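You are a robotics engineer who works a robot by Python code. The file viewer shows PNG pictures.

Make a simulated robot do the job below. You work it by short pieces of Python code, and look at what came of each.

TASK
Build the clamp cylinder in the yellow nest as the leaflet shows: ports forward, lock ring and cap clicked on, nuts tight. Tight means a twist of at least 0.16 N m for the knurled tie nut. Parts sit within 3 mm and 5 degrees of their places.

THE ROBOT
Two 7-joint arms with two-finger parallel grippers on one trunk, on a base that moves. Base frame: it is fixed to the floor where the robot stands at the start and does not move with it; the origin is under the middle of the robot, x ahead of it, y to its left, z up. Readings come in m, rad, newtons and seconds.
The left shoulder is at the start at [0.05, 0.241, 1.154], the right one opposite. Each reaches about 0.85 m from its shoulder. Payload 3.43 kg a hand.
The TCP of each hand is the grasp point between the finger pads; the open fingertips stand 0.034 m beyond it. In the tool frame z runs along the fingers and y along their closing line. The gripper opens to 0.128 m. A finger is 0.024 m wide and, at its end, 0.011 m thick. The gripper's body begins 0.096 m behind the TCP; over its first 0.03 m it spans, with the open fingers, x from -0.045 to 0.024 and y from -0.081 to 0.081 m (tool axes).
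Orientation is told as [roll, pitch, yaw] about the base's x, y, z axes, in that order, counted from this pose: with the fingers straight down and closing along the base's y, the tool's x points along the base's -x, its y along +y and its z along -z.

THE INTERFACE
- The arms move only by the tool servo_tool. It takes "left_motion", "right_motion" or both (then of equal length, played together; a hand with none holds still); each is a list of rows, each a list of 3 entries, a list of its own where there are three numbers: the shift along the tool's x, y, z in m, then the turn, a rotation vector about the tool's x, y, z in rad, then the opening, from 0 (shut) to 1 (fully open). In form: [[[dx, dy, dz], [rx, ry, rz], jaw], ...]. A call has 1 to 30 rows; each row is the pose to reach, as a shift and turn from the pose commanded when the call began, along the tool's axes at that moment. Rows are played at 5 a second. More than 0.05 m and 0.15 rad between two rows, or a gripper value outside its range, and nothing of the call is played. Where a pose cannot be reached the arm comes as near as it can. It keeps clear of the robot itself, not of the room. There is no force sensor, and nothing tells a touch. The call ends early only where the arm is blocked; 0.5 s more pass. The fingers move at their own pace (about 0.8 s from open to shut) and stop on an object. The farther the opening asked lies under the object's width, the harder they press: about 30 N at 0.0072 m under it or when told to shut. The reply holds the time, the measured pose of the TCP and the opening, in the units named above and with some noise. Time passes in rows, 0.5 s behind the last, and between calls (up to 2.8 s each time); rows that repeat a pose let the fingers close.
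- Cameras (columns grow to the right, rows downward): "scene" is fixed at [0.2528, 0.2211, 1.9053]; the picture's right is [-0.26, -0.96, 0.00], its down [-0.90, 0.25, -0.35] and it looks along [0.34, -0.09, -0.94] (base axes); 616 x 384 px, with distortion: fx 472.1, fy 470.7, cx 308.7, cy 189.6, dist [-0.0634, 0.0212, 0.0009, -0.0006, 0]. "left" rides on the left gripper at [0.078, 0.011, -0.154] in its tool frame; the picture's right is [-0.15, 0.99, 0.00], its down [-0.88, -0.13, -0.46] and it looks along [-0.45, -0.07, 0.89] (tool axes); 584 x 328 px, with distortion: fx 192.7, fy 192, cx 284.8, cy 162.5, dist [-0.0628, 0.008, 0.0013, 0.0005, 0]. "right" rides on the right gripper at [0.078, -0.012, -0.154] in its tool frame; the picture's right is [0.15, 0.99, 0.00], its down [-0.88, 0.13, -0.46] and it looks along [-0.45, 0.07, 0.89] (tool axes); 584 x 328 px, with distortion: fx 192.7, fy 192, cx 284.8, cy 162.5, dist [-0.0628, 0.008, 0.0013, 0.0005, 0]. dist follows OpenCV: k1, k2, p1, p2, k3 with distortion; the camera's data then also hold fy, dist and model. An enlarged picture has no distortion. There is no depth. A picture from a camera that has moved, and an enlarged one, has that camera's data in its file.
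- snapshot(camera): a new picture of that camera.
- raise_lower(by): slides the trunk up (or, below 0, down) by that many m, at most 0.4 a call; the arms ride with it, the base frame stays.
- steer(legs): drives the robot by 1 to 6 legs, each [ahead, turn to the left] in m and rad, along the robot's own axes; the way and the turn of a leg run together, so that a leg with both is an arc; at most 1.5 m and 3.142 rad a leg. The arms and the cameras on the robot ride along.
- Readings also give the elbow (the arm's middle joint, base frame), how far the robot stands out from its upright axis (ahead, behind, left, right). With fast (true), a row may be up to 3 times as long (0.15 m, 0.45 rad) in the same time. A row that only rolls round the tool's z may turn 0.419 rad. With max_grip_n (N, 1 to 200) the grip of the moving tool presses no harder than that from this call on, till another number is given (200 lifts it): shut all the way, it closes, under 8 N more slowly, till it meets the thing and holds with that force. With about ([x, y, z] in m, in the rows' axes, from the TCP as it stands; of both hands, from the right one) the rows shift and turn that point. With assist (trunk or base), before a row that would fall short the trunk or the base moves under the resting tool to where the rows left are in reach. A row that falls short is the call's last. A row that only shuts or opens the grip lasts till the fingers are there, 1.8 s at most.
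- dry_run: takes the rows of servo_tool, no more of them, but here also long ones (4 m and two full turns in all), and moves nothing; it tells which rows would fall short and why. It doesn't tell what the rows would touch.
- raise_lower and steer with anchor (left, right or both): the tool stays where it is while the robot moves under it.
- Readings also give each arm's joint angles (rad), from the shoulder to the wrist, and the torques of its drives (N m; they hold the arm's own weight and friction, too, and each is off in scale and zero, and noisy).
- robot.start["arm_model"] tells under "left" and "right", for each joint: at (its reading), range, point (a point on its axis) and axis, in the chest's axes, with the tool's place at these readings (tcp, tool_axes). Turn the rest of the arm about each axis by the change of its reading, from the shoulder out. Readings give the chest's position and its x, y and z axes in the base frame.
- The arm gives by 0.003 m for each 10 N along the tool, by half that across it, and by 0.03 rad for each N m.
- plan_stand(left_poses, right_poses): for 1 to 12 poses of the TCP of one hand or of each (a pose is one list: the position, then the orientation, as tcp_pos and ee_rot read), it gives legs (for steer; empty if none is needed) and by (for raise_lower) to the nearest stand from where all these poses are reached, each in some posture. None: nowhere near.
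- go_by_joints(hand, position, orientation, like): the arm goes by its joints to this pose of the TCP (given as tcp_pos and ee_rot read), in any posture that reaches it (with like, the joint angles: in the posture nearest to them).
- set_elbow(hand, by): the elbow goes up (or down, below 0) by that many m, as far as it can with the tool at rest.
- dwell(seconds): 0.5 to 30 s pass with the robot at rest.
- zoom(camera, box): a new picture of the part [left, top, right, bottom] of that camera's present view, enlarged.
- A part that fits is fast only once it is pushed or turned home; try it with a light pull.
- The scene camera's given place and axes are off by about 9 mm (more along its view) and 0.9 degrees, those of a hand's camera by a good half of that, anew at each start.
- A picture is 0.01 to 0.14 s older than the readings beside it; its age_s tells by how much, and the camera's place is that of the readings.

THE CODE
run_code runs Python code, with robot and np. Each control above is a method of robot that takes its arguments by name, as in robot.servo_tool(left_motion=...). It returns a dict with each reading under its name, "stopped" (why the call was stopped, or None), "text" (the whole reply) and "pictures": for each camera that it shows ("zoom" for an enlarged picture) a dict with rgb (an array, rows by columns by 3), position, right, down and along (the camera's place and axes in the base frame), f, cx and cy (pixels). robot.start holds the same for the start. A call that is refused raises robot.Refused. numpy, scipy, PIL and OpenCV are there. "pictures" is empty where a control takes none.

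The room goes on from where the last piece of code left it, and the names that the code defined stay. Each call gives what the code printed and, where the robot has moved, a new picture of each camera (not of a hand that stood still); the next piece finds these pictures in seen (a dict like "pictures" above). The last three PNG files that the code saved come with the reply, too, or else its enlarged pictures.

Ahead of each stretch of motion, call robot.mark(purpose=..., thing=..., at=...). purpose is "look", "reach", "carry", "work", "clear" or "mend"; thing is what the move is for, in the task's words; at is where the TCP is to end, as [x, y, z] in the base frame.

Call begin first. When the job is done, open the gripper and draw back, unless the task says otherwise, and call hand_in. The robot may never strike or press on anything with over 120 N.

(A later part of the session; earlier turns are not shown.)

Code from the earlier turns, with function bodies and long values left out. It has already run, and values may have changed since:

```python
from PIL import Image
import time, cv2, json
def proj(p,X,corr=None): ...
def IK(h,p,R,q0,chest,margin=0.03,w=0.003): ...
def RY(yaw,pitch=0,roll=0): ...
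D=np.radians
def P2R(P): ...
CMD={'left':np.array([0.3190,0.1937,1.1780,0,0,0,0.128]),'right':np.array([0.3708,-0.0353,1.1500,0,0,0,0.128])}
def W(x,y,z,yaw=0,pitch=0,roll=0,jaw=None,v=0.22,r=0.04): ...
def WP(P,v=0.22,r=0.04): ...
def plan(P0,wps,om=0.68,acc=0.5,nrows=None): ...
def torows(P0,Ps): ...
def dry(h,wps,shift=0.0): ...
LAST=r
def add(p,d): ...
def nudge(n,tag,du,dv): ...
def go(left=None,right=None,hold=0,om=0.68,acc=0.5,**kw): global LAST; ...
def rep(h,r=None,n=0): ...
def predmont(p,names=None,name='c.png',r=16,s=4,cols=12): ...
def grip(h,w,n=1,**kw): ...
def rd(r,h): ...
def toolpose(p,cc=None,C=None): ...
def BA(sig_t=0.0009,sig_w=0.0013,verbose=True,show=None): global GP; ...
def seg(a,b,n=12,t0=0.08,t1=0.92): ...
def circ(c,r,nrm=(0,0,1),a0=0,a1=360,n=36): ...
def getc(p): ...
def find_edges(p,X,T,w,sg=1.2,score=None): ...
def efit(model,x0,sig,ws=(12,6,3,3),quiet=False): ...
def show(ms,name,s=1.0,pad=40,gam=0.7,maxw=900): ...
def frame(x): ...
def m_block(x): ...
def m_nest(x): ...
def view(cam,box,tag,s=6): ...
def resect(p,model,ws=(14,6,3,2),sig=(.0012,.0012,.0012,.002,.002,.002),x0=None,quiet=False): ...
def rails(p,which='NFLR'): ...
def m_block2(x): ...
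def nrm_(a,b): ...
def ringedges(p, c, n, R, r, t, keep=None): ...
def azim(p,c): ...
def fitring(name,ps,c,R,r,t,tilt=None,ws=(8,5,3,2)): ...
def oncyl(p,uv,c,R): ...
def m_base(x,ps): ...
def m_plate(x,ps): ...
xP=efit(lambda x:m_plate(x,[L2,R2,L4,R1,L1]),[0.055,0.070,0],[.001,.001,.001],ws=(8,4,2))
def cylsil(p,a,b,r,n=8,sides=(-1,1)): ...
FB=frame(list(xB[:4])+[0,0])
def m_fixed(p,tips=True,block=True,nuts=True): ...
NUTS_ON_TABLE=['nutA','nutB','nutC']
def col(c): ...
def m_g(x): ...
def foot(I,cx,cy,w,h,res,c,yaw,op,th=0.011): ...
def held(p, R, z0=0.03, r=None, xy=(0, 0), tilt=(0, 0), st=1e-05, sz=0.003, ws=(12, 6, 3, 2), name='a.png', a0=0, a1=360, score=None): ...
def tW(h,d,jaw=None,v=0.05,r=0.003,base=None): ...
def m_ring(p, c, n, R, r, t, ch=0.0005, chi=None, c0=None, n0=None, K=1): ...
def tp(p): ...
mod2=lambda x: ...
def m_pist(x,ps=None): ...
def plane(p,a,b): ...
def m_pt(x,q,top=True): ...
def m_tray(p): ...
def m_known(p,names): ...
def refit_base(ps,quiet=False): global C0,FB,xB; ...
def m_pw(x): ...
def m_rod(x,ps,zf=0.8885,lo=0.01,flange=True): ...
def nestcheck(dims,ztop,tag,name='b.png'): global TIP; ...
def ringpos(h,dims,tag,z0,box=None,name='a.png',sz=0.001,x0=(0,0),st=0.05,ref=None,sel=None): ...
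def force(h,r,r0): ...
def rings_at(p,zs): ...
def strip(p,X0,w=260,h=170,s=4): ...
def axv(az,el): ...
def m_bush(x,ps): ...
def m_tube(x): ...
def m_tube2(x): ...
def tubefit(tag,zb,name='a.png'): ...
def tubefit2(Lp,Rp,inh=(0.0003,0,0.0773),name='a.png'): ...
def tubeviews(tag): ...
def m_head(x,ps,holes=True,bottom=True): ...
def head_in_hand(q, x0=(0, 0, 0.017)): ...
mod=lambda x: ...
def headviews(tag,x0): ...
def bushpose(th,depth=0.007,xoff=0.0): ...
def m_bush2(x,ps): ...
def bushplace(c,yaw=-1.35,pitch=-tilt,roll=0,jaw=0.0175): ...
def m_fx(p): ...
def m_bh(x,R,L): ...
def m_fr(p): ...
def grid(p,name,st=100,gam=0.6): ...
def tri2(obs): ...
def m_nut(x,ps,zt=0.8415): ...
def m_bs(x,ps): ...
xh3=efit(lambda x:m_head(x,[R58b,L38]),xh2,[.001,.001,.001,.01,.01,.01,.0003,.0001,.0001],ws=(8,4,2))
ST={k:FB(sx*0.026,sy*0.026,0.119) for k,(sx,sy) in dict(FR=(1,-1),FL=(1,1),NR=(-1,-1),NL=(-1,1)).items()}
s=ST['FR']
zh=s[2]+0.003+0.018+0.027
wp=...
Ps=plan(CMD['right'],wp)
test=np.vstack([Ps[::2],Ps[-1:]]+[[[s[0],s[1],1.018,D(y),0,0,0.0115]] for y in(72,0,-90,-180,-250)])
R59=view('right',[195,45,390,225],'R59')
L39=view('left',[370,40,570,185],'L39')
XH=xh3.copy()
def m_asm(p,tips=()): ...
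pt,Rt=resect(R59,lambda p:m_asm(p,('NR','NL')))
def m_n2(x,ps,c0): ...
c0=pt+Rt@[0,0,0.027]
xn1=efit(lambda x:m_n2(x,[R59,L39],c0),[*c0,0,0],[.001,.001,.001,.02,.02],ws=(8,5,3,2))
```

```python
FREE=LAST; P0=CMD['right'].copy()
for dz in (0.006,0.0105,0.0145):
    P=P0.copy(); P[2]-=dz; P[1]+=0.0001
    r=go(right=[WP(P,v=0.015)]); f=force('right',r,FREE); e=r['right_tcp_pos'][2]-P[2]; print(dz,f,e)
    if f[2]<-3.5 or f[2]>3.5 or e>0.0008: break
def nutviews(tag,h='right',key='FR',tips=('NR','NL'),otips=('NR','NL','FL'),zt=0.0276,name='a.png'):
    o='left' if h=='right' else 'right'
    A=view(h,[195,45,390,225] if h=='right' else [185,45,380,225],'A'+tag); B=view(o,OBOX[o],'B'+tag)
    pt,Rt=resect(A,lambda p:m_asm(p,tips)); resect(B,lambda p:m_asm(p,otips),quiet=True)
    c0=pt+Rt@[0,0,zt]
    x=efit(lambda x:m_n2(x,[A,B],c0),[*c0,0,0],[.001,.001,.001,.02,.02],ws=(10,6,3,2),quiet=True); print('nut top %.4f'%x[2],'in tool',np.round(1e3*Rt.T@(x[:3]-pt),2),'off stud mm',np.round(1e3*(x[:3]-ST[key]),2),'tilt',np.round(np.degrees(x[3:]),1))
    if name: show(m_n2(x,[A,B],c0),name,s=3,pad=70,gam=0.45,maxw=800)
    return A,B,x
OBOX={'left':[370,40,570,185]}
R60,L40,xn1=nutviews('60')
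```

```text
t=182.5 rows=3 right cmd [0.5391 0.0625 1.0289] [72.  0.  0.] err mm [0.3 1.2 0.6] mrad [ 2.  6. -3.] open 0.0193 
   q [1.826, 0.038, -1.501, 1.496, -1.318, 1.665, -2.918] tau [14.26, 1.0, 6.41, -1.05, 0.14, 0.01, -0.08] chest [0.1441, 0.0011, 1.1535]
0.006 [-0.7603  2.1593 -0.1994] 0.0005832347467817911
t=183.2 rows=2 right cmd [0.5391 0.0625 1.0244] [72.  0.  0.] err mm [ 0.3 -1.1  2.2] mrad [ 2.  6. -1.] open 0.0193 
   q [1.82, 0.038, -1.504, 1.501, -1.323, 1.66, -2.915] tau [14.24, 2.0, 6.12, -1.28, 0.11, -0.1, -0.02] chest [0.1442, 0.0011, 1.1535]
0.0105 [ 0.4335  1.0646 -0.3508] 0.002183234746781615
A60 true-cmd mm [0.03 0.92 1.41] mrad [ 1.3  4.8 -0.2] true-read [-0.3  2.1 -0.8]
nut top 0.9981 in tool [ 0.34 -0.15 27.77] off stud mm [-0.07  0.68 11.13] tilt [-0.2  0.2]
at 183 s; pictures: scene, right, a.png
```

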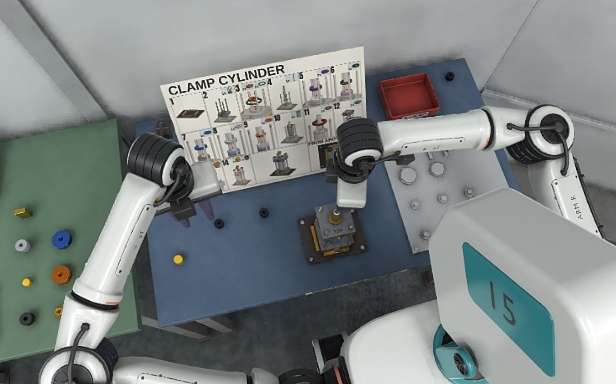

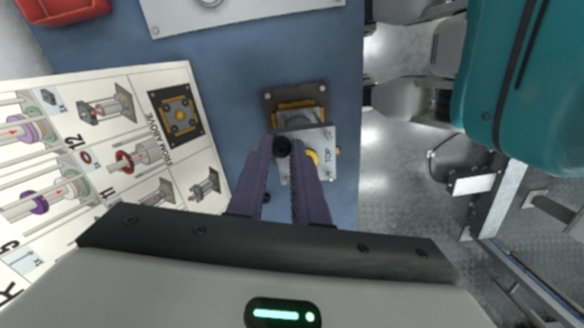

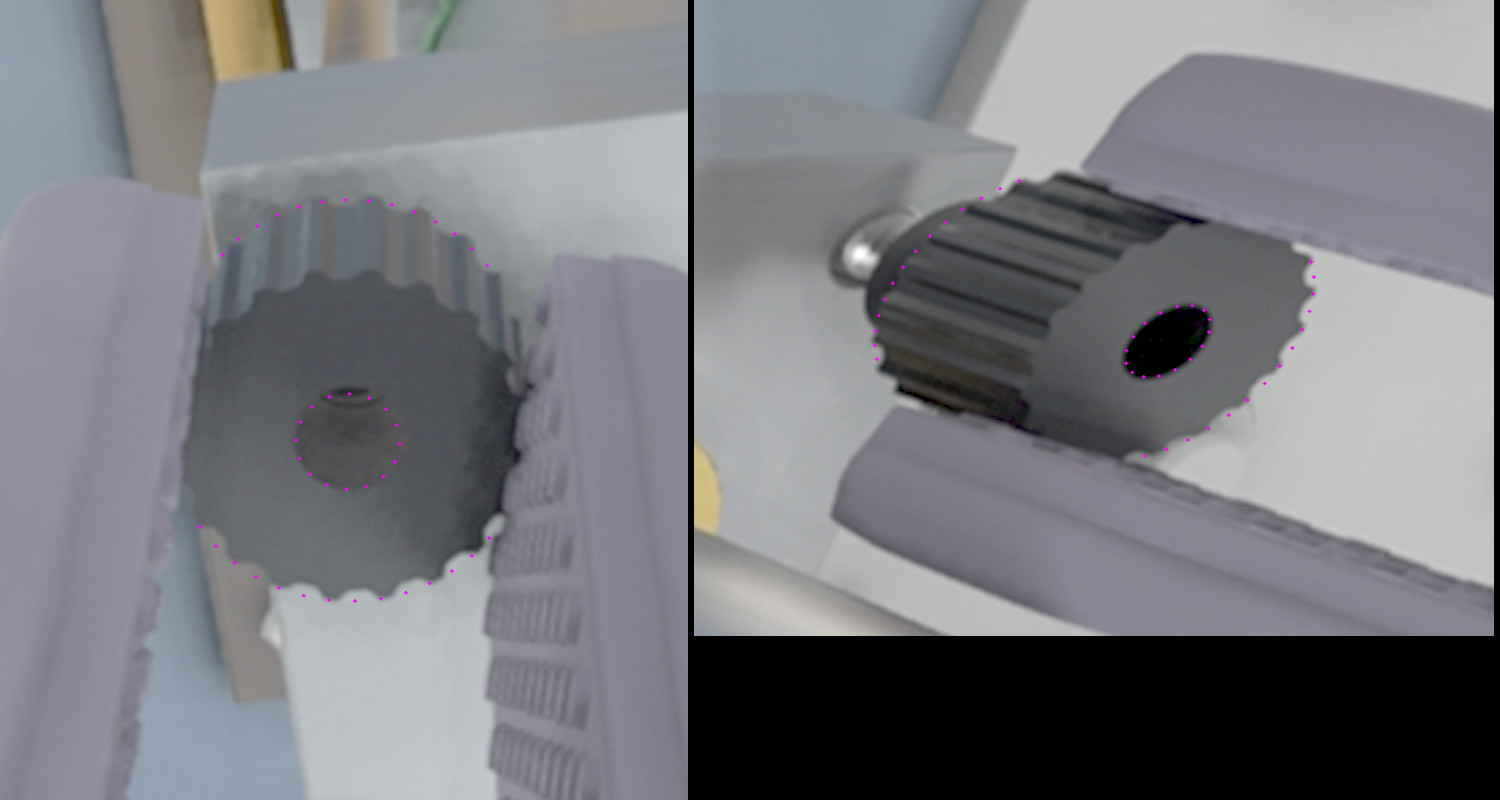

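```python
for dz in (0.0145,0.0170):
    P=P0.copy(); P[2]-=dz; P[1]-=0.0002
    r=go(right=[WP(P,v=0.012)],hold=1); f=force('right',r,FREE); e=r['right_tcp_pos'][2]-P[2]; print(dz,f,e)
    if abs(f[2])>3.0: break
R61,L41,xn1=nutviews('61')
```

```text
t=183.9 rows=3 right cmd [0.5391 0.0622 1.0204] [72.  0.  0.] err mm [ 0.6 -0.3  1.4] mrad [ 3.  4. -3.] open 0.0193 
   q [1.815, 0.04, -1.508, 1.506, -1.328, 1.655, -2.911] tau [12.67, 0.21, 5.29, -0.25, 0.66, -0.19, -0.01] chest [0.1441, 0.001, 1.1536]
0.0145 [-2.4657  2.4548 -4.249 ] 0.001383234746781703
A61 true-cmd mm [0.24 0.68 2.74] mrad [ 2.3  2.4 -2.6] true-read [-0.4  1.   1.4]
nut top 0.9955 in tool [ 0.39 -0.1  27.7 ] off stud mm [0.15 0.14 8.54] tilt [-0.4  0.1]
at 184 s; pictures: scene, a.png
```

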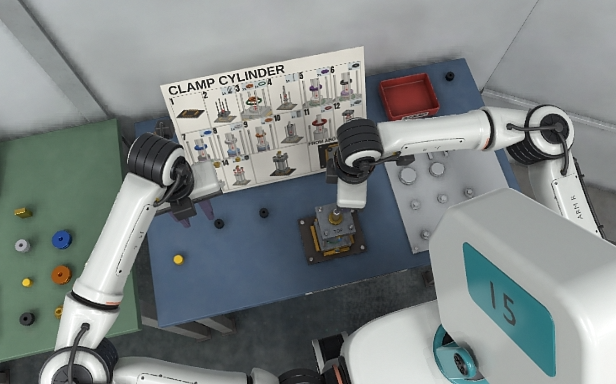

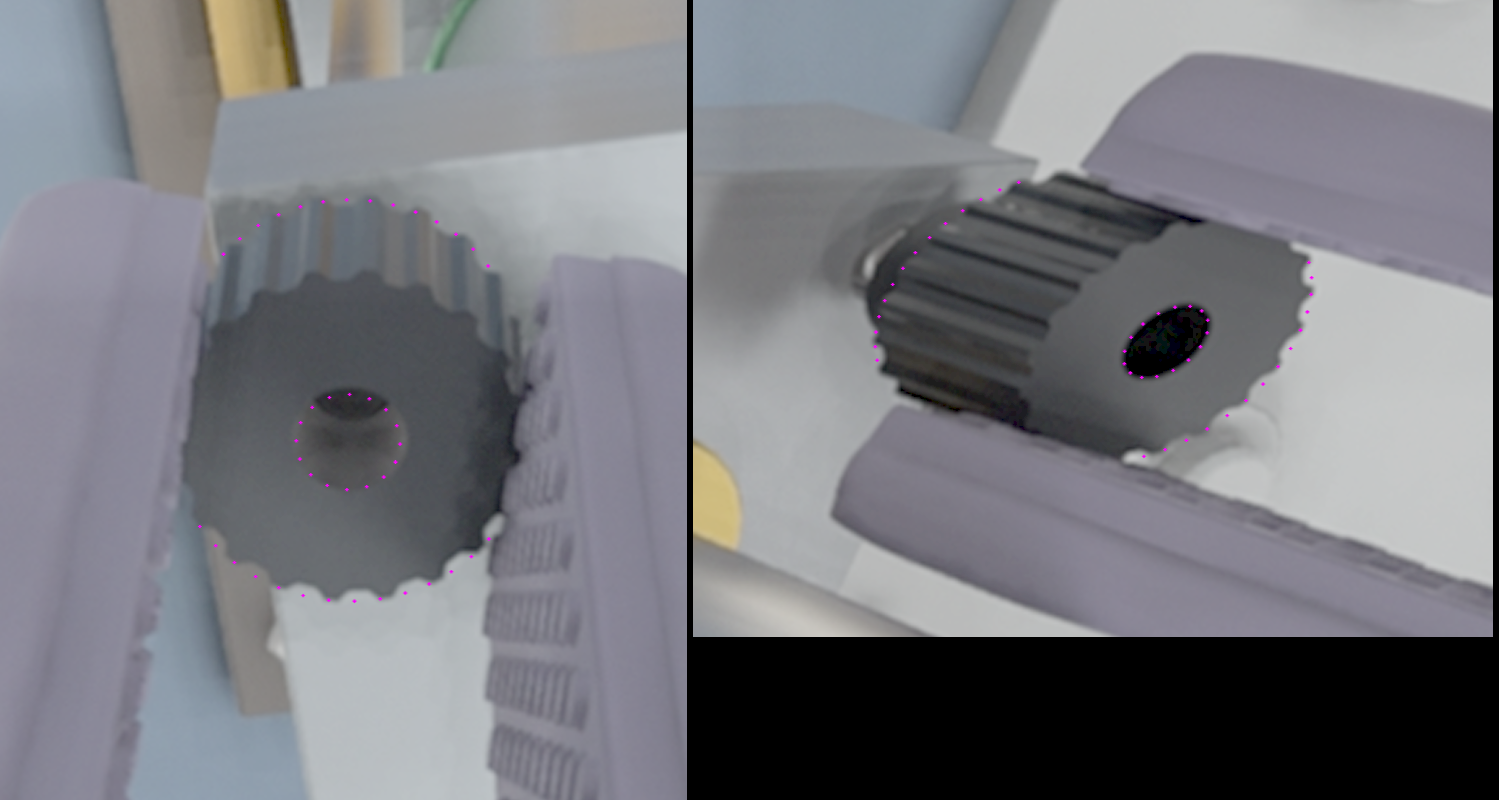

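```python
def turnposes(h,yaw1,dz=0.0,off=(0,0),step=0.36,jaw=None,dxy=(0,0)):
    P=CMD[h].copy(); o=np.array([off[0],off[1],0]); c=P[:3]+P2R(P)@o; da=D(yaw1)-P[3]
    n=max(1,int(np.ceil(abs(da)/step))+1); w=np.ones(n); 
    if n>2: w[0]=w[-1]=0.5
    t=np.cumsum(w)/w.sum(); out=[]
    for s in t:
        Q=P.copy(); Q[3]+=da*s; Q[:3]=c-P2R(Q)@o+s*np.array([dxy[0],dxy[1],dz]); 
        if jaw is not None: Q[6]=jaw
        out.append(Q)
    return np.array(out)
robot.mark(purpose='work',thing='knurled tie nut',at=[0.5391,0.0623,1.018])
r=go(right=turnposes('right',-108,dz=-0.0007,off=(0.0003,-0.0001))); print(force('right',r,FREE))
R62,L42,xn1=nutviews('62',tips=('FL',))
```

```text
t=186.3 rows=10 right cmd [0.5391 0.0616 1.0197] [-108.    0.    0.] err mm [-0.9 -0.   2.8] mrad [ 7. -2. -5.] open 0.0193 
   q [2.066, 0.028, -1.798, 1.522, -1.059, 1.401, 0.141] tau [12.78, 2.81, 3.89, -1.21, 0.5, 0.5, 0.01] chest [0.1452, 0.0004, 1.1529]
[ 1.5681 -2.1214 -4.3998]
A62 true-cmd mm [-0.37  0.06  2.89] mrad [ 6.9 -1.9 -3.8] true-read [0.5 0.1 0.1]
nut top 0.9945 in tool [ 0.21  0.13 28.08] off stud mm [-0.11 -0.42  7.61] tilt [-0.3  0.1]
at 186 s; pictures: scene, right, a.png
```

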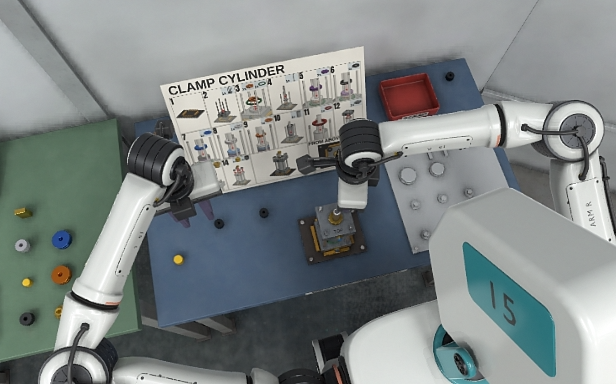

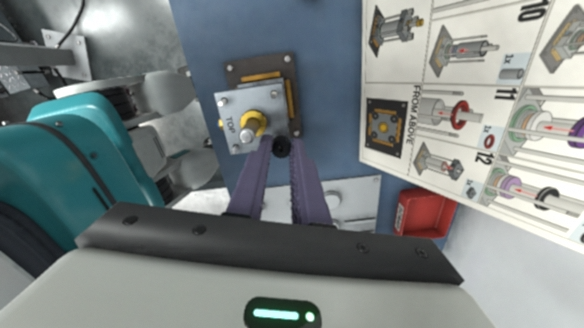

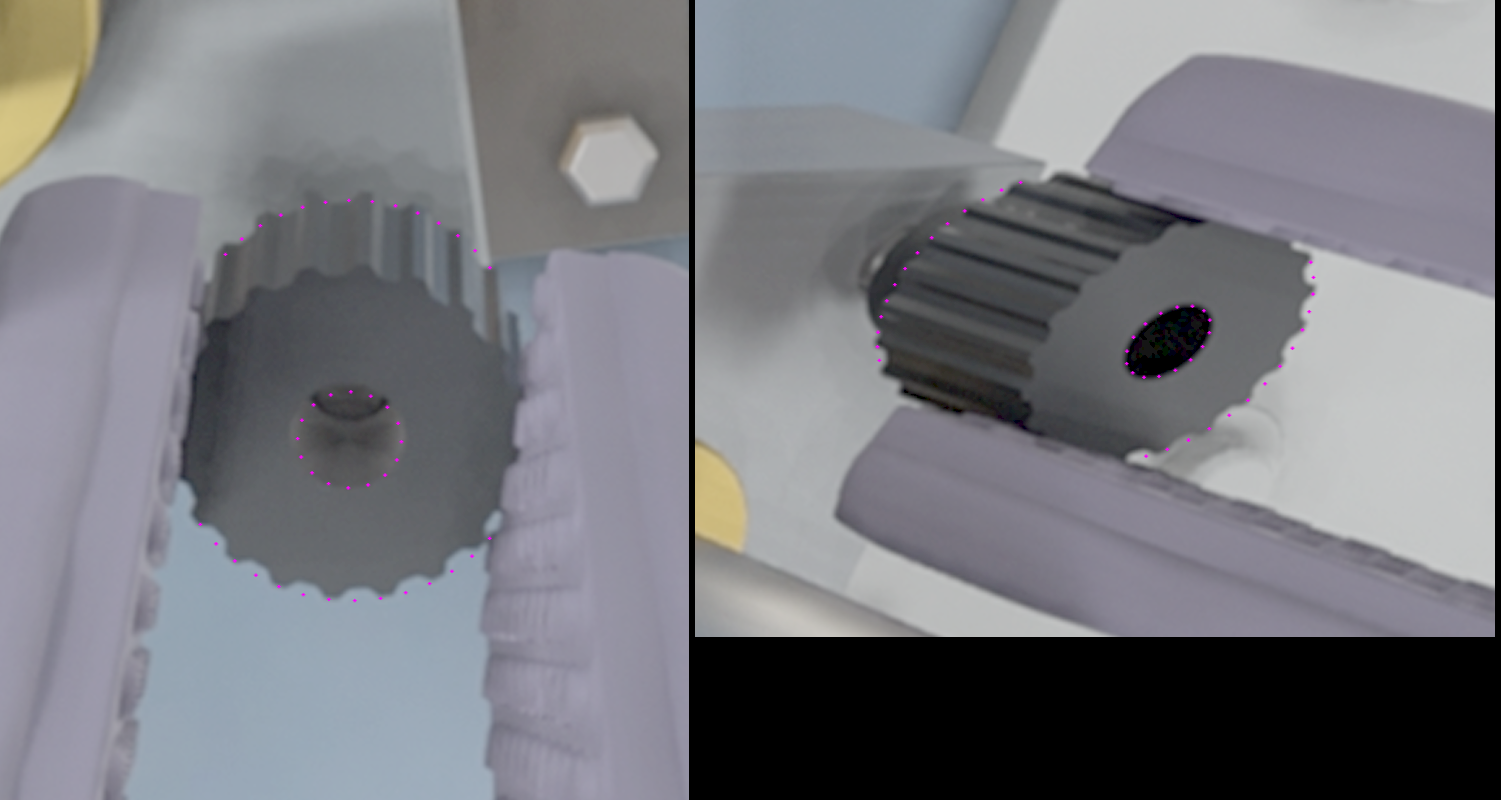

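```python
print([l for l in LAST['text'].split('\n') if 'allow' in l])
Ps=turnposes('right',-266,dz=-0.0004,off=(0.0003,-0.0001)); print(robot.dry_run(right_motion=torows(CMD['right'],Ps))['text'])
r=go(right=Ps); print(force('right',r,FREE)); print([l for l in LAST['text'].split('\n') if 'allow' in l])
R63,L43,xn1=nutviews('63',tips=('NR','NL'))
```

```text
["right joints allow a turn about the tool's z of: [3.316, -3.142]"]
every row is in reach
t=188.4 rows=9 right cmd [0.539  0.0622 1.0193] [-266.    0.    0.] err mm [ 0.  -0.2  2.2] mrad [ 3. -4. -4.] open 0.0193 
   q [2.426, -0.148, -2.218, 1.517, -0.532, 1.107, 2.597] tau [10.68, 4.01, 0.92, -2.85, 0.08, 0.09, 0.05] chest [0.1448, 0.0003, 1.1532]
[10.7155 -2.1489 -9.7801]
["right joints allow a turn about the tool's z of: [0.524, -5.934]"]
A63 true-cmd mm [-0.08  0.57  2.56] mrad [ 3.6 -2.  -2.5] true-read [-0.1  0.8  0.4]
nut top 0.9943 in tool [ 0.69 -0.25 27.61] off stud mm [ 0.16 -0.22  7.34] tilt [ 0.1 -0.1]
at 188 s; pictures: scene, right, a.png
```

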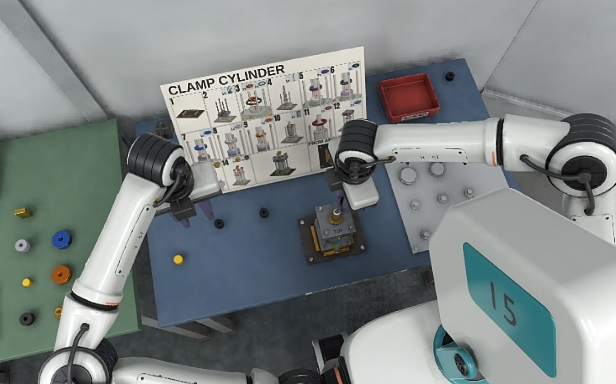

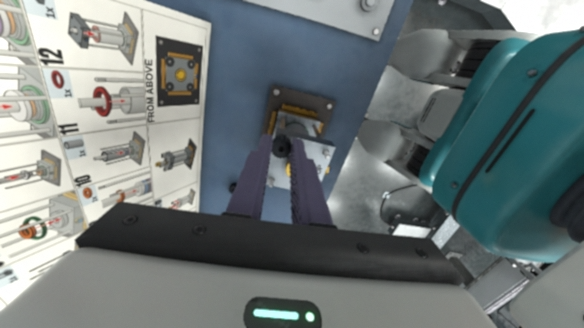

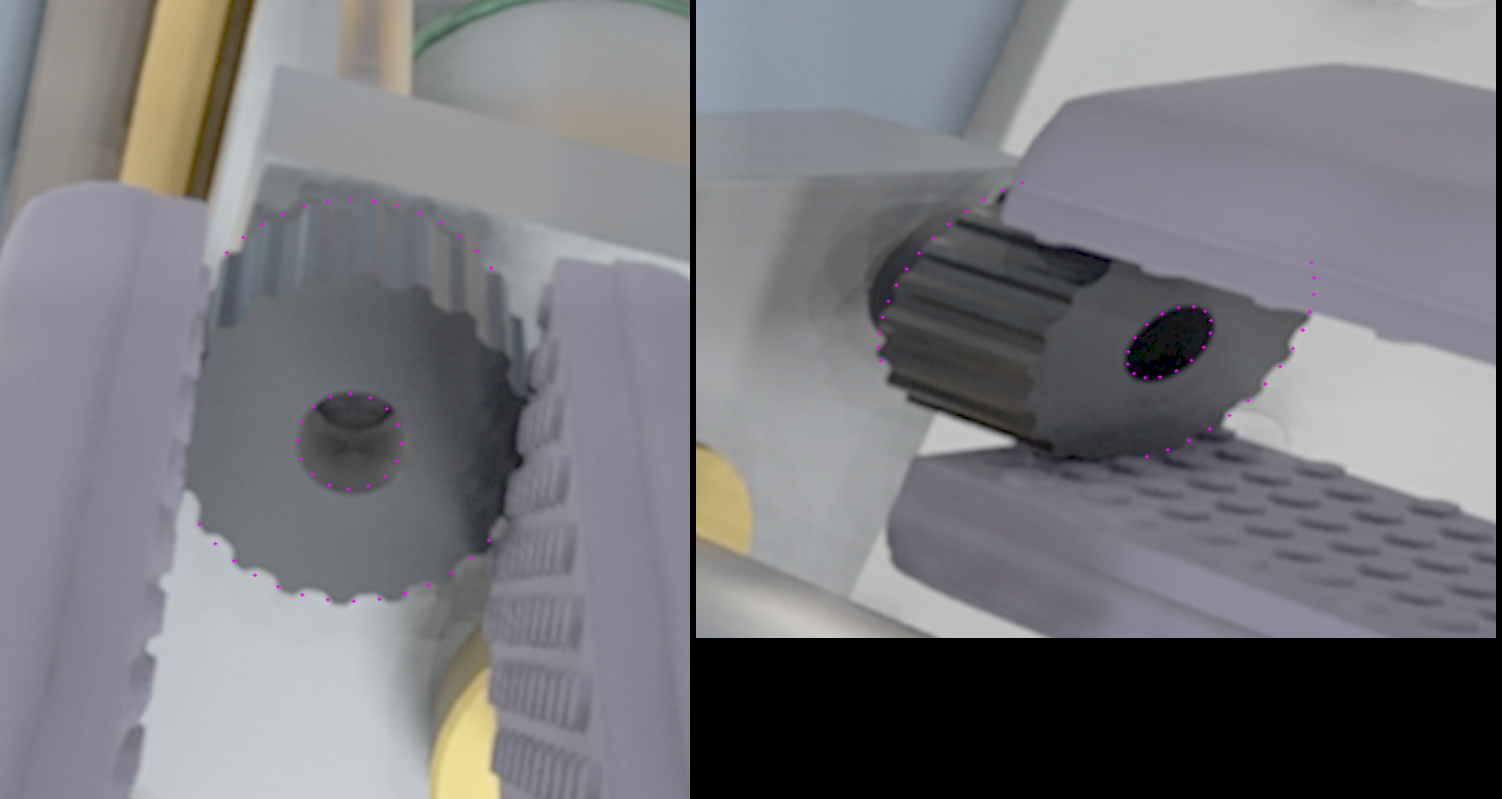

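```python
def nutz(B,key,z0):
    s=ST[key]
    mod=lambda x:[(B,circ([s[0]+x[1],s[1]+x[2],x[0]],0.0031,n=24))]
    return efit(mod,[z0,0,0],[.002,.00005,.00005],ws=(6,3,2),quiet=True)[0]
for B,z in((L40,0.998),(L41,0.9955),(L42,0.9945),(L43,0.9943)): print(B['tag'],'%.5f'%nutz(B,'FR',z))
s=ST['FR']; az=azim(L43,s)
mod=lambda x:[(L43,circ([s[0],s[1],x[0]],x[1],a0=az-80,a1=az+20,n=14))]
x=efit(mod,[0.9763,0.007],[.001,.0001],ws=(5,3,2))
show(mod(x)+[(L43,circ([s[0],s[1],0.9723],0.007,n=30))],'a.png',s=6,pad=40,gam=0.45)
mod=lambda x:[(L40,circ([s[0],s[1],x[0]],x[1],a0=az-80,a1=az+20,n=14))]
x=efit(mod,[0.980,0.007],[.001,.0001],ws=(5,3,2)); show(mod(x)+[(L40,circ([s[0],s[1],0.9723],0.0036,n=20))],'b.png',s=6,pad=40,gam=0.45)
```

```text
B60 0.99757
B61 0.99531
B62 0.99488
B63 0.99446
fit [0.9762 0.007 ] 
  sd [0.0002 0.0001] med res px 0.17 used 10/14
fit [0.9796 0.007 ] 
  sd [0.0003 0.0001] med res px 0.32 used 4/14
at 188 s; pictures: a.png, b.png
```

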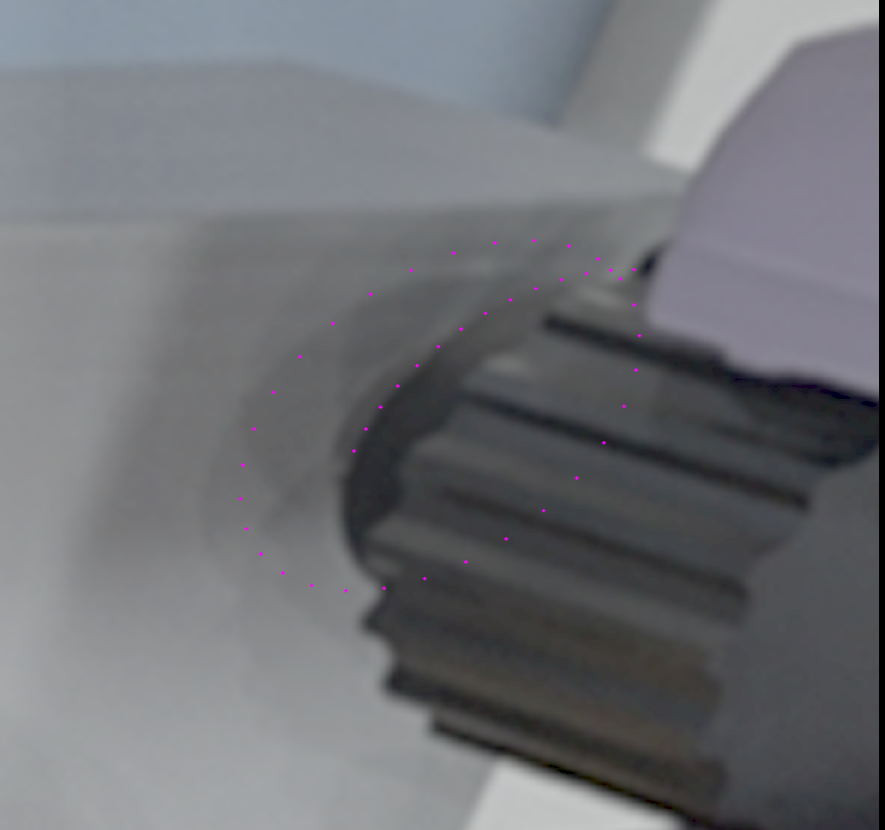

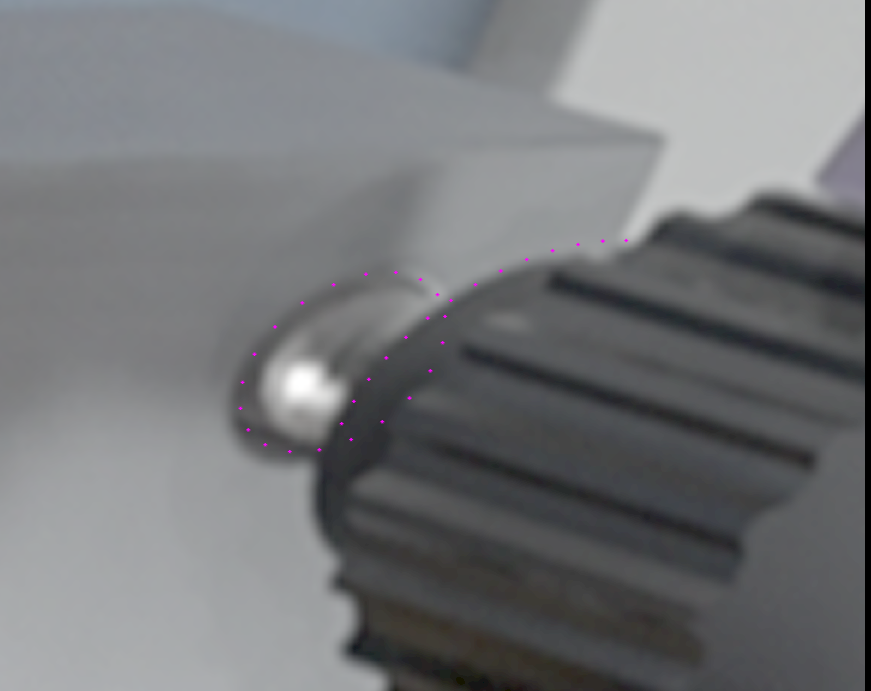

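```python
def stroke(h,key,y0,y1,z0,dz=-0.001,corr=(0,0),jo=0.027,jc=0.0115,step=0.40):
    s=ST[key]; P=CMD[h].copy(); P[6]=jo
    save_=CMD[h].copy(); CMD[h]=P.copy()
    back=turnposes(h,y0,dz=z0-P[2],dxy=(s[0]+corr[0]-P[0],s[1]+corr[1]-P[1]),step=step); CMD[h]=save_
    cl=back[-1].copy(); cl[6]=jc
    go(**{h:np.vstack([[P],back,[cl]])})
    if y1 is not None: return go(**{h:turnposes(h,y1,dz=dz,step=step)})
r=stroke('right','FR',70,-284,1.0195,corr=(0,-0.0003))
R64,L44,xn1=nutviews('64',tips=('NR','NL'),zt=0.025); print(nutz(L44,'FR',0.9935))
m_head.c=XH[:3]
def asmcheck(ps):
    for p in ps: resect(p,lambda p:rails(p)+m_plate(xP,[p]),quiet=True)
    x=efit(lambda x:m_head(x,ps,holes=False),XH,[.001,.001,.001,.01,.01,.01,.0001,.0001,.0001],ws=(6,3,2),quiet=True); print('head moved mm',np.round(1e3*(x[:3]-XH[:3]),2),'deg',np.round(np.degrees(x[3:6]-XH[3:6]),2)); return x
asmcheck([R64,L44])
```

```text
t=193.1 rows=18 right cmd [0.5391 0.0621 1.0195] [70.  0.  0.] err mm [ 0.  -0.7  1.2] mrad [ 2. -2.  1.] open 0.0198 
   q [1.815, 0.045, -1.515, 1.518, -1.33, 1.644, -2.876] tau [14.81, 1.96, 5.95, -1.46, -0.04, 0.07, -0.05] chest [0.1437, 0.0008, 1.1523]
t=196.9 rows=17 right cmd [0.5391 0.0621 1.0185] [-284.    0.    0.] err mm [-0.5 -0.   1. ] mrad [ 1.  3. -4.] open 0.0198 
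   q [2.459, -0.182, -2.265, 1.515, -0.463, 1.084, 2.864] tau [11.55, 5.47, 3.3, -3.72, 0.75, 0.04, -0.08] chest [0.1445, -0.0006, 1.1533]
A64 true-cmd mm [-0.11  0.37  0.68] mrad [ 0.5  0.9 -2.1] true-read [ 0.4  0.4 -0.3]
nut top 0.9932 in tool [ 0.46  0.11 26.01] off stud mm [-0.34 -0.34  6.25] tilt [0. 0.]
0.9934874964602475
head moved mm [ 0.16 -0.1   0.05] deg [-0.25 -0.14  0.01]
at 197 s; pictures: scene, right, a.png
```

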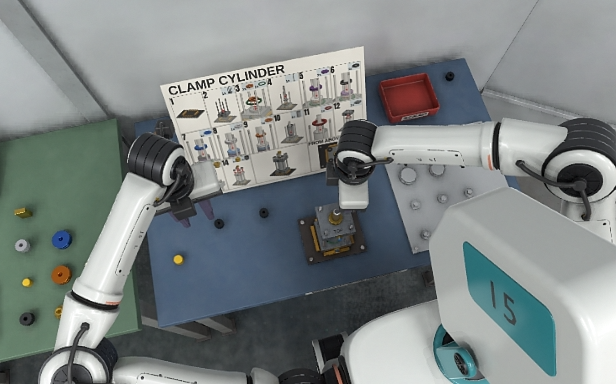

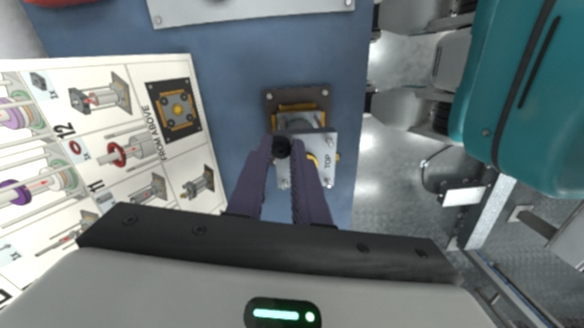

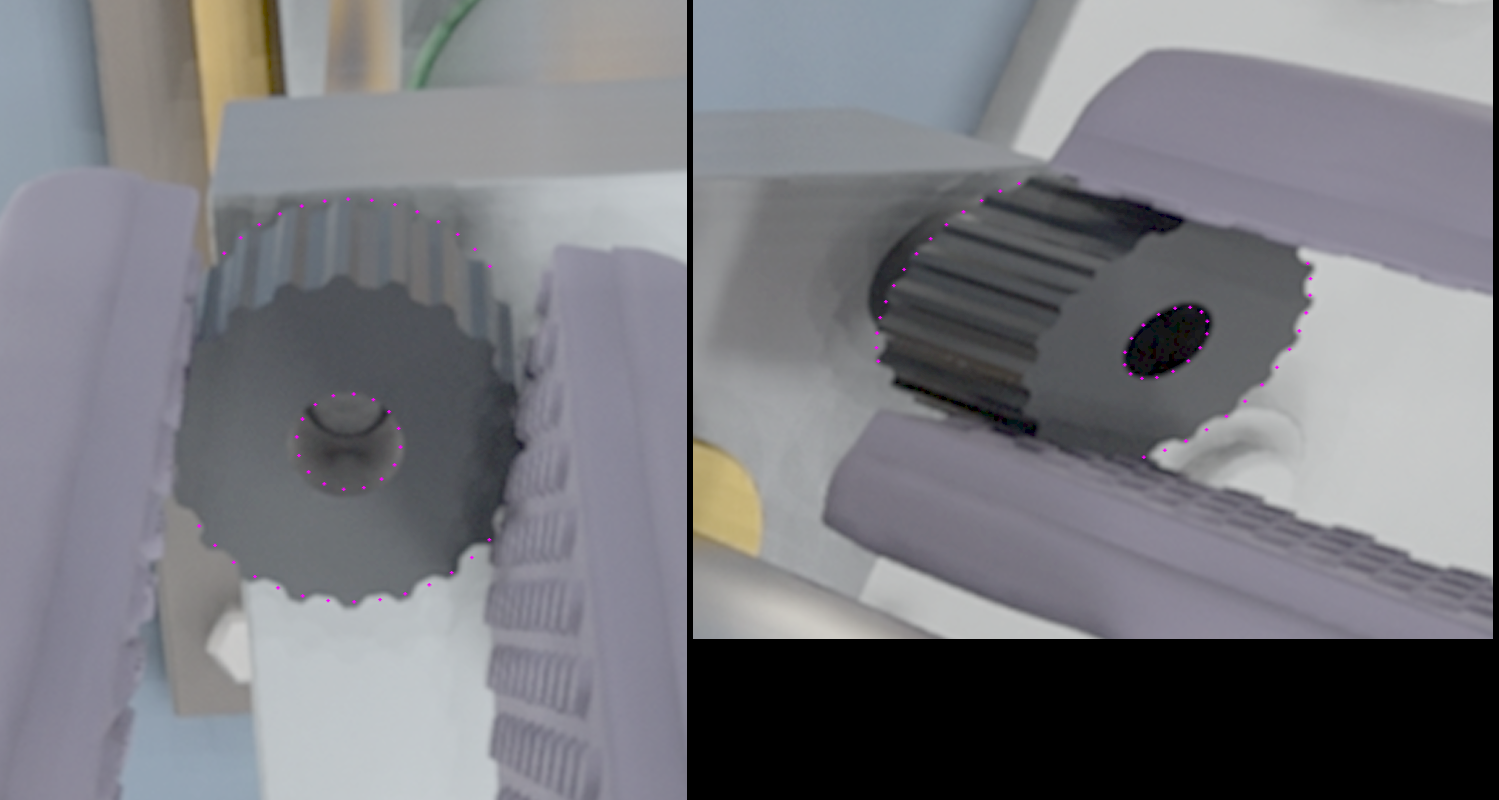

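```python
for i in range(2):
    r=stroke('right','FR',70,-284,1.0192,corr=(0,-0.0003))
    B=view('left',OBOX['left'],'B'); resect(B,lambda p:m_asm(p,('NR','NL','FL')),quiet=True); print('nut top',nutz(B,'FR',0.9925-0.001*i))
R65,L45,xn1=nutviews('65',tips=('NR','NL'),zt=0.0275); print(nutz(L45,'FR',0.9915))
```

```text
t=202.2 rows=19 right cmd [0.5391 0.0621 1.0192] [70.  0.  0.] err mm [0.9 0.2 1. ] mrad [ 2. -2.  1.] open 0.0196 
   q [1.794, 0.044, -1.501, 1.522, -1.354, 1.656, -2.869] tau [14.6, 0.01, 6.52, -0.02, 0.64, -0.02, 0.01] chest [0.1438, -0.0002, 1.1549]
t=206.0 rows=17 right cmd [0.5391 0.0621 1.0182] [-284.    0.    0.] err mm [-1.3  1.5  0.1] mrad [-2. -6. -6.] open 0.0192 
   q [2.442, -0.169, -2.241, 1.518, -0.504, 1.091, 2.899] tau [10.79, 4.33, 2.94, -3.22, 0.66, -0.1, 0.0] chest [0.1437, 0.0002, 1.153]
nut top 0.9926195376823735
t=211.1 rows=19 right cmd [0.5391 0.0621 1.0192] [70.  0.  0.] err mm [-1.1  1.6 -0.9] mrad [-0. -4.  3.] open 0.0192 
   q [1.799, 0.04, -1.504, 1.517, -1.349, 1.656, -2.873] tau [14.68, 0.92, 6.52, -0.67, 0.43, 0.01, 0.01] chest [0.1438, 0.0007, 1.152]
t=214.9 rows=17 right cmd [0.5391 0.0621 1.0182] [-284.    0.    0.] err mm [-0.6 -0.4 -0.8] mrad [ 5.  3. -2.] open 0.0192 
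   q [2.429, -0.157, -2.234, 1.52, -0.515, 1.093, 2.897] tau [13.56, 5.86, 1.93, -4.68, 0.25, 0.6, 0.01] chest [0.143, -0.0, 1.1538]
nut top 0.9917870340204393
A65 true-cmd mm [ 0.02  0.9  -0.31] mrad [ 3.9  0.7 -1. ] true-read [0.6 1.3 0.5]
nut top 0.9911 in tool [ 1.37 -0.09 26.77] off stud mm [-0.25 -0.64  4.19] tilt [-0.3  0.1]
0.9916879214110378
at 215 s; pictures: scene, a.png
```

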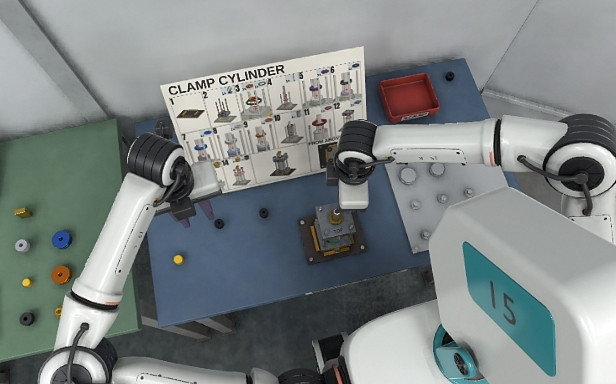

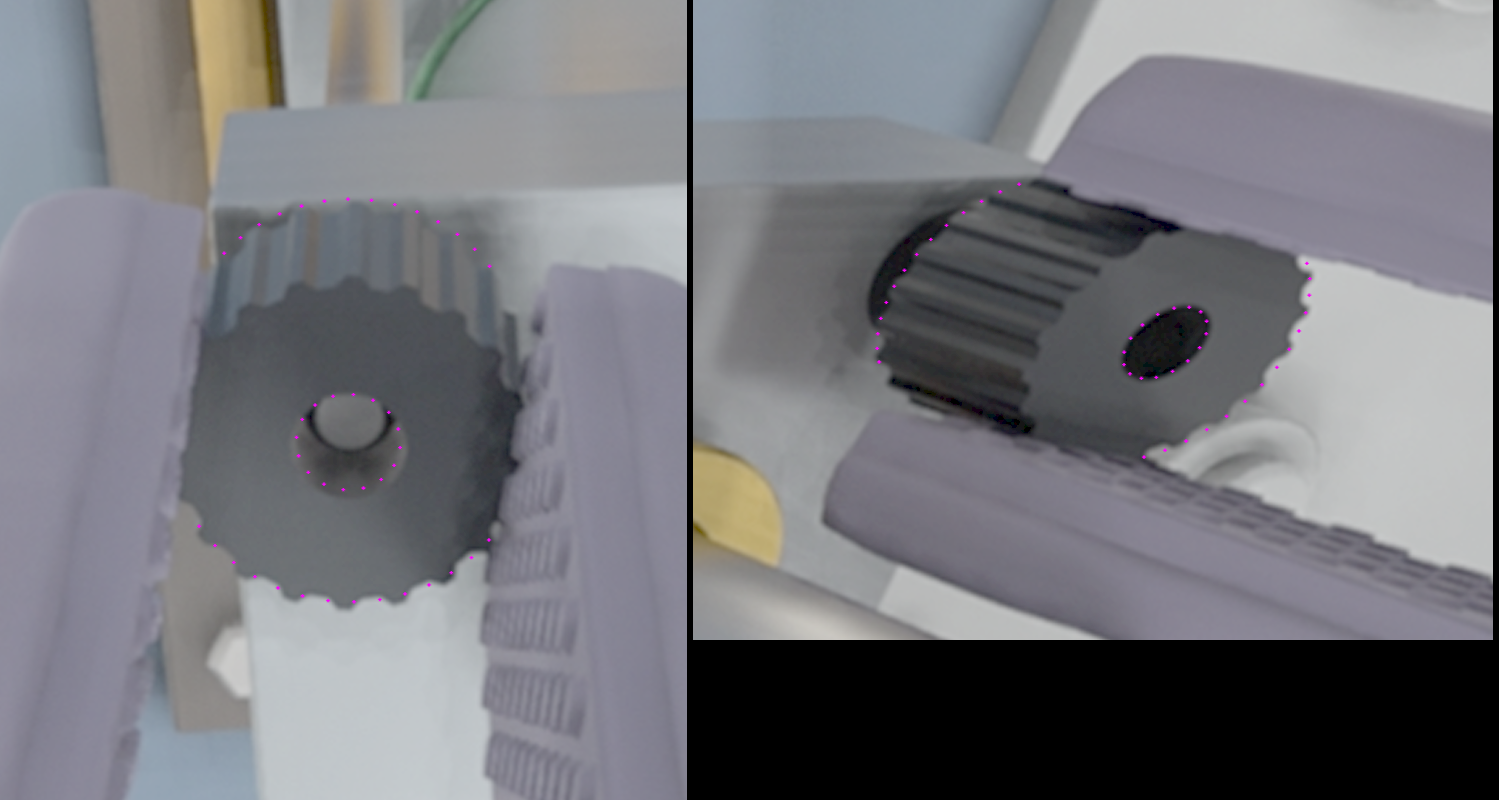

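```python
def teeth(A,x=None,zt=0.027):
    # phase of the 18 teeth in the tool's frame (deg, 0..20), from the lower rim on the camera's side and the top rim on the far side
    q=tp(A); c=getc(q)
    if x is None:
        mod=lambda x:[(q,circ([x[0],x[1],x[2]],0.0106,a0=120,a1=240,n=24)),(q,circ([x[0],x[1],x[2]+0.013],0.0106,a0=-50,a1=50,n=20)),(q,circ(x[:3],0.0033,n=16))]
        x=efit(mod,[0,0,zt],[.001,.001,.001],ws=(10,6,3),quiet=True)
    out=[]
    for z,a0,a1 in((x[2],130,230),(x[2]+0.013,-40,40)):
        X,T=circ([x[0],x[1],z],0.0106,a0=a0,a1=a1,n=int(a1-a0)); an=D(np.linspace(a0,a1,len(X),endpoint=False)+0.5)
        rr=np.linspace(-0.0005,0.0005,7); v=0
        for d in rr:
            Y=np.array([x[0],x[1],z])+(X-[x[0],x[1],z])*(1+d/0.0106); uv=proj(q,Y,c).astype(np.float32)
            v=v+cv2.remap(q['rgb'],uv[None,:,0],uv[None,:,1],cv2.INTER_LINEAR)[0].astype(float).sum(1)
        v=v-np.polyval(np.polyfit(an,v,3),an); s=-(v*np.exp(18j*an)).sum(); out.append((round(np.degrees(np.angle(s))/18%20,1),round(abs(s)/np.abs(v).sum(),2)))
    return out,np.round(1e3*x,1)
for A in(R61,R62,R63,R64,R65): print(A['tag'],teeth(A))
stroke('right','FR',70,None,1.0195,corr=(0,-0.0003))
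A0=view('right',[240,110,330,180],'A0'); print(teeth(A0,zt=0.028))
r=go(right=turnposes('right',-170,dz=-0.0006,step=0.4))
R66,L46,xn1=nutviews('66',tips=(),zt=0.028); print(nutz(L46,'FR',0.991),teeth(R66,zt=0.028)); asmcheck([R66,L46])
```

```text
A61 ([(np.float64(19.7), np.float64(0.52)), (np.float64(15.1), np.float64(0.44))], array([ 0.7,  0.1, 27.4]))
A62 ([(np.float64(16.1), np.float64(0.43)), (np.float64(13.2), np.float64(0.33))], array([ 0.7, -0.1, 27.4]))
A63 ([(np.float64(14.2), np.float64(0.45)), (np.float64(8.1), np.float64(0.32))], array([ 0.8, -0.1, 27.2]))
A64 ([(np.float64(11.4), np.float64(0.51)), (np.float64(13.6), np.float64(0.31))], array([-0.1,  0.2, 27.1]))
A65 ([(np.float64(13.9), np.float64(0.47)), (np.float64(13.6), np.float64(0.49))], array([ 1. ,  0.1, 27.4]))
t=220.3 rows=19 right cmd [0.5391 0.0621 1.0195] [70.  0.  0.] err mm [-1.3  0.2  0.7] mrad [-3.  4.  4.] open 0.0193 
   q [1.784, 0.038, -1.485, 1.511, -1.36, 1.679, -2.873] tau [14.71, 1.26, 6.01, -1.17, 0.07, 0.01, 0.0] chest [0.1427, -0.0002, 1.1539]
([(np.float64(7.8), np.float64(0.47)), (np.float64(4.9), np.float64(0.26))], array([ 0.6, -0. , 28.2]))
t=223.1 rows=12 right cmd [0.5391 0.0621 1.0189] [-170.    0.    0.] err mm [-0.1 -0.7  1. ] mrad [ 1. -4. -4.] open 0.0193 
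   q [2.15, -0.003, -1.897, 1.52, -0.958, 1.325, 1.175] tau [13.57, 3.45, 5.01, -2.44, 0.52, -0.15, -0.02] chest [0.1438, -0.0009, 1.1517]
A66 true-cmd mm [-0.76 -0.14  1.09] mrad [ 0.5 -3.  -2.6] true-read [-0.7  0.6  0.1]
nut top 0.9914 in tool [ 0.6  -0.1  28.58] off stud mm [-0.1  -0.22  4.49] tilt [ 0.  -0.1]
0.991 ([(np.float64(18.3), np.float64(0.47)), (np.float64(10.8), np.float64(0.69))], array([ 0.8, -0.1, 28.4]))
head moved mm [ 0.45 -0.88  0.17] deg [ 0.2  -0.03  0.49]
at 223 s; pictures: scene, right, a.png
```

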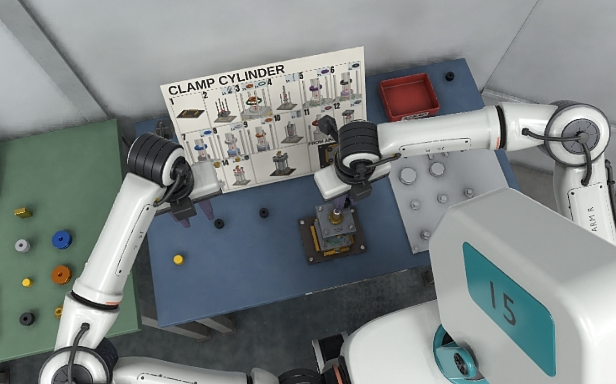

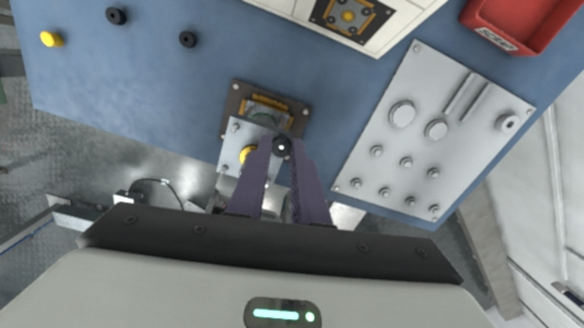

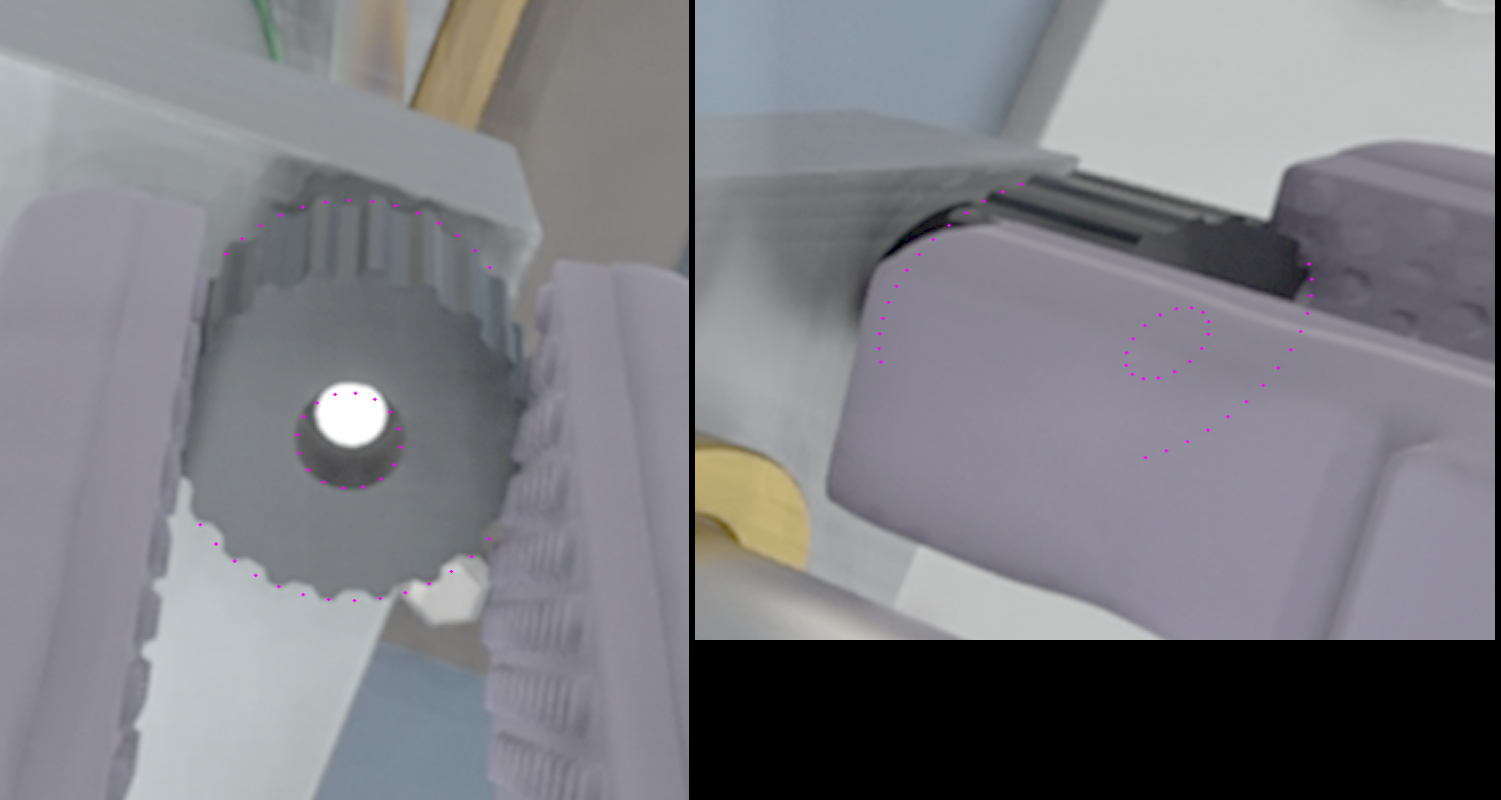

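```python
def unwrap(A,x,z=None,r0=0.0085,r1=0.0125):
    q=tp(A); c=getc(q); an=D(np.arange(0,360,0.5)); rr=np.linspace(r0,r1,60)
    Y=np.stack([x[0]+rr[:,None]*np.cos(an),x[1]+rr[:,None]*np.sin(an),np.full((60,720),x[2] if z is None else z)],-1).reshape(-1,3)
    uv=proj(q,Y,c).astype(np.float32).reshape(60,720,2); im=cv2.remap(q['rgb'],uv[...,0],uv[...,1],cv2.INTER_CUBIC)
    return (255*(im/255.)**0.45).astype(np.uint8)
rows=[]
for A in(R59,R61,R62,R63,R64,R65,A0,R66):
    x=teeth(A)[1]/1e3; rows+= [unwrap(A,x),np.zeros((3,720,3),np.uint8)]
im=cv2.resize(np.vstack(rows),None,fx=2,fy=2,interpolation=cv2.INTER_CUBIC)
for a in range(0,360,20): cv2.line(im,(a*4,0),(a*4,im.shape[0]),(255,255,0),1)
Image.fromarray(im).save('a.png')
x=asmcheck([R66,L46]); show(m_head(x,[R66,L46],holes=False),'b.png',s=2,pad=60)
```

```text
head moved mm [ 0.45 -0.88  0.17] deg [ 0.2  -0.03  0.49]
at 223 s; pictures: a.png, b.png
```

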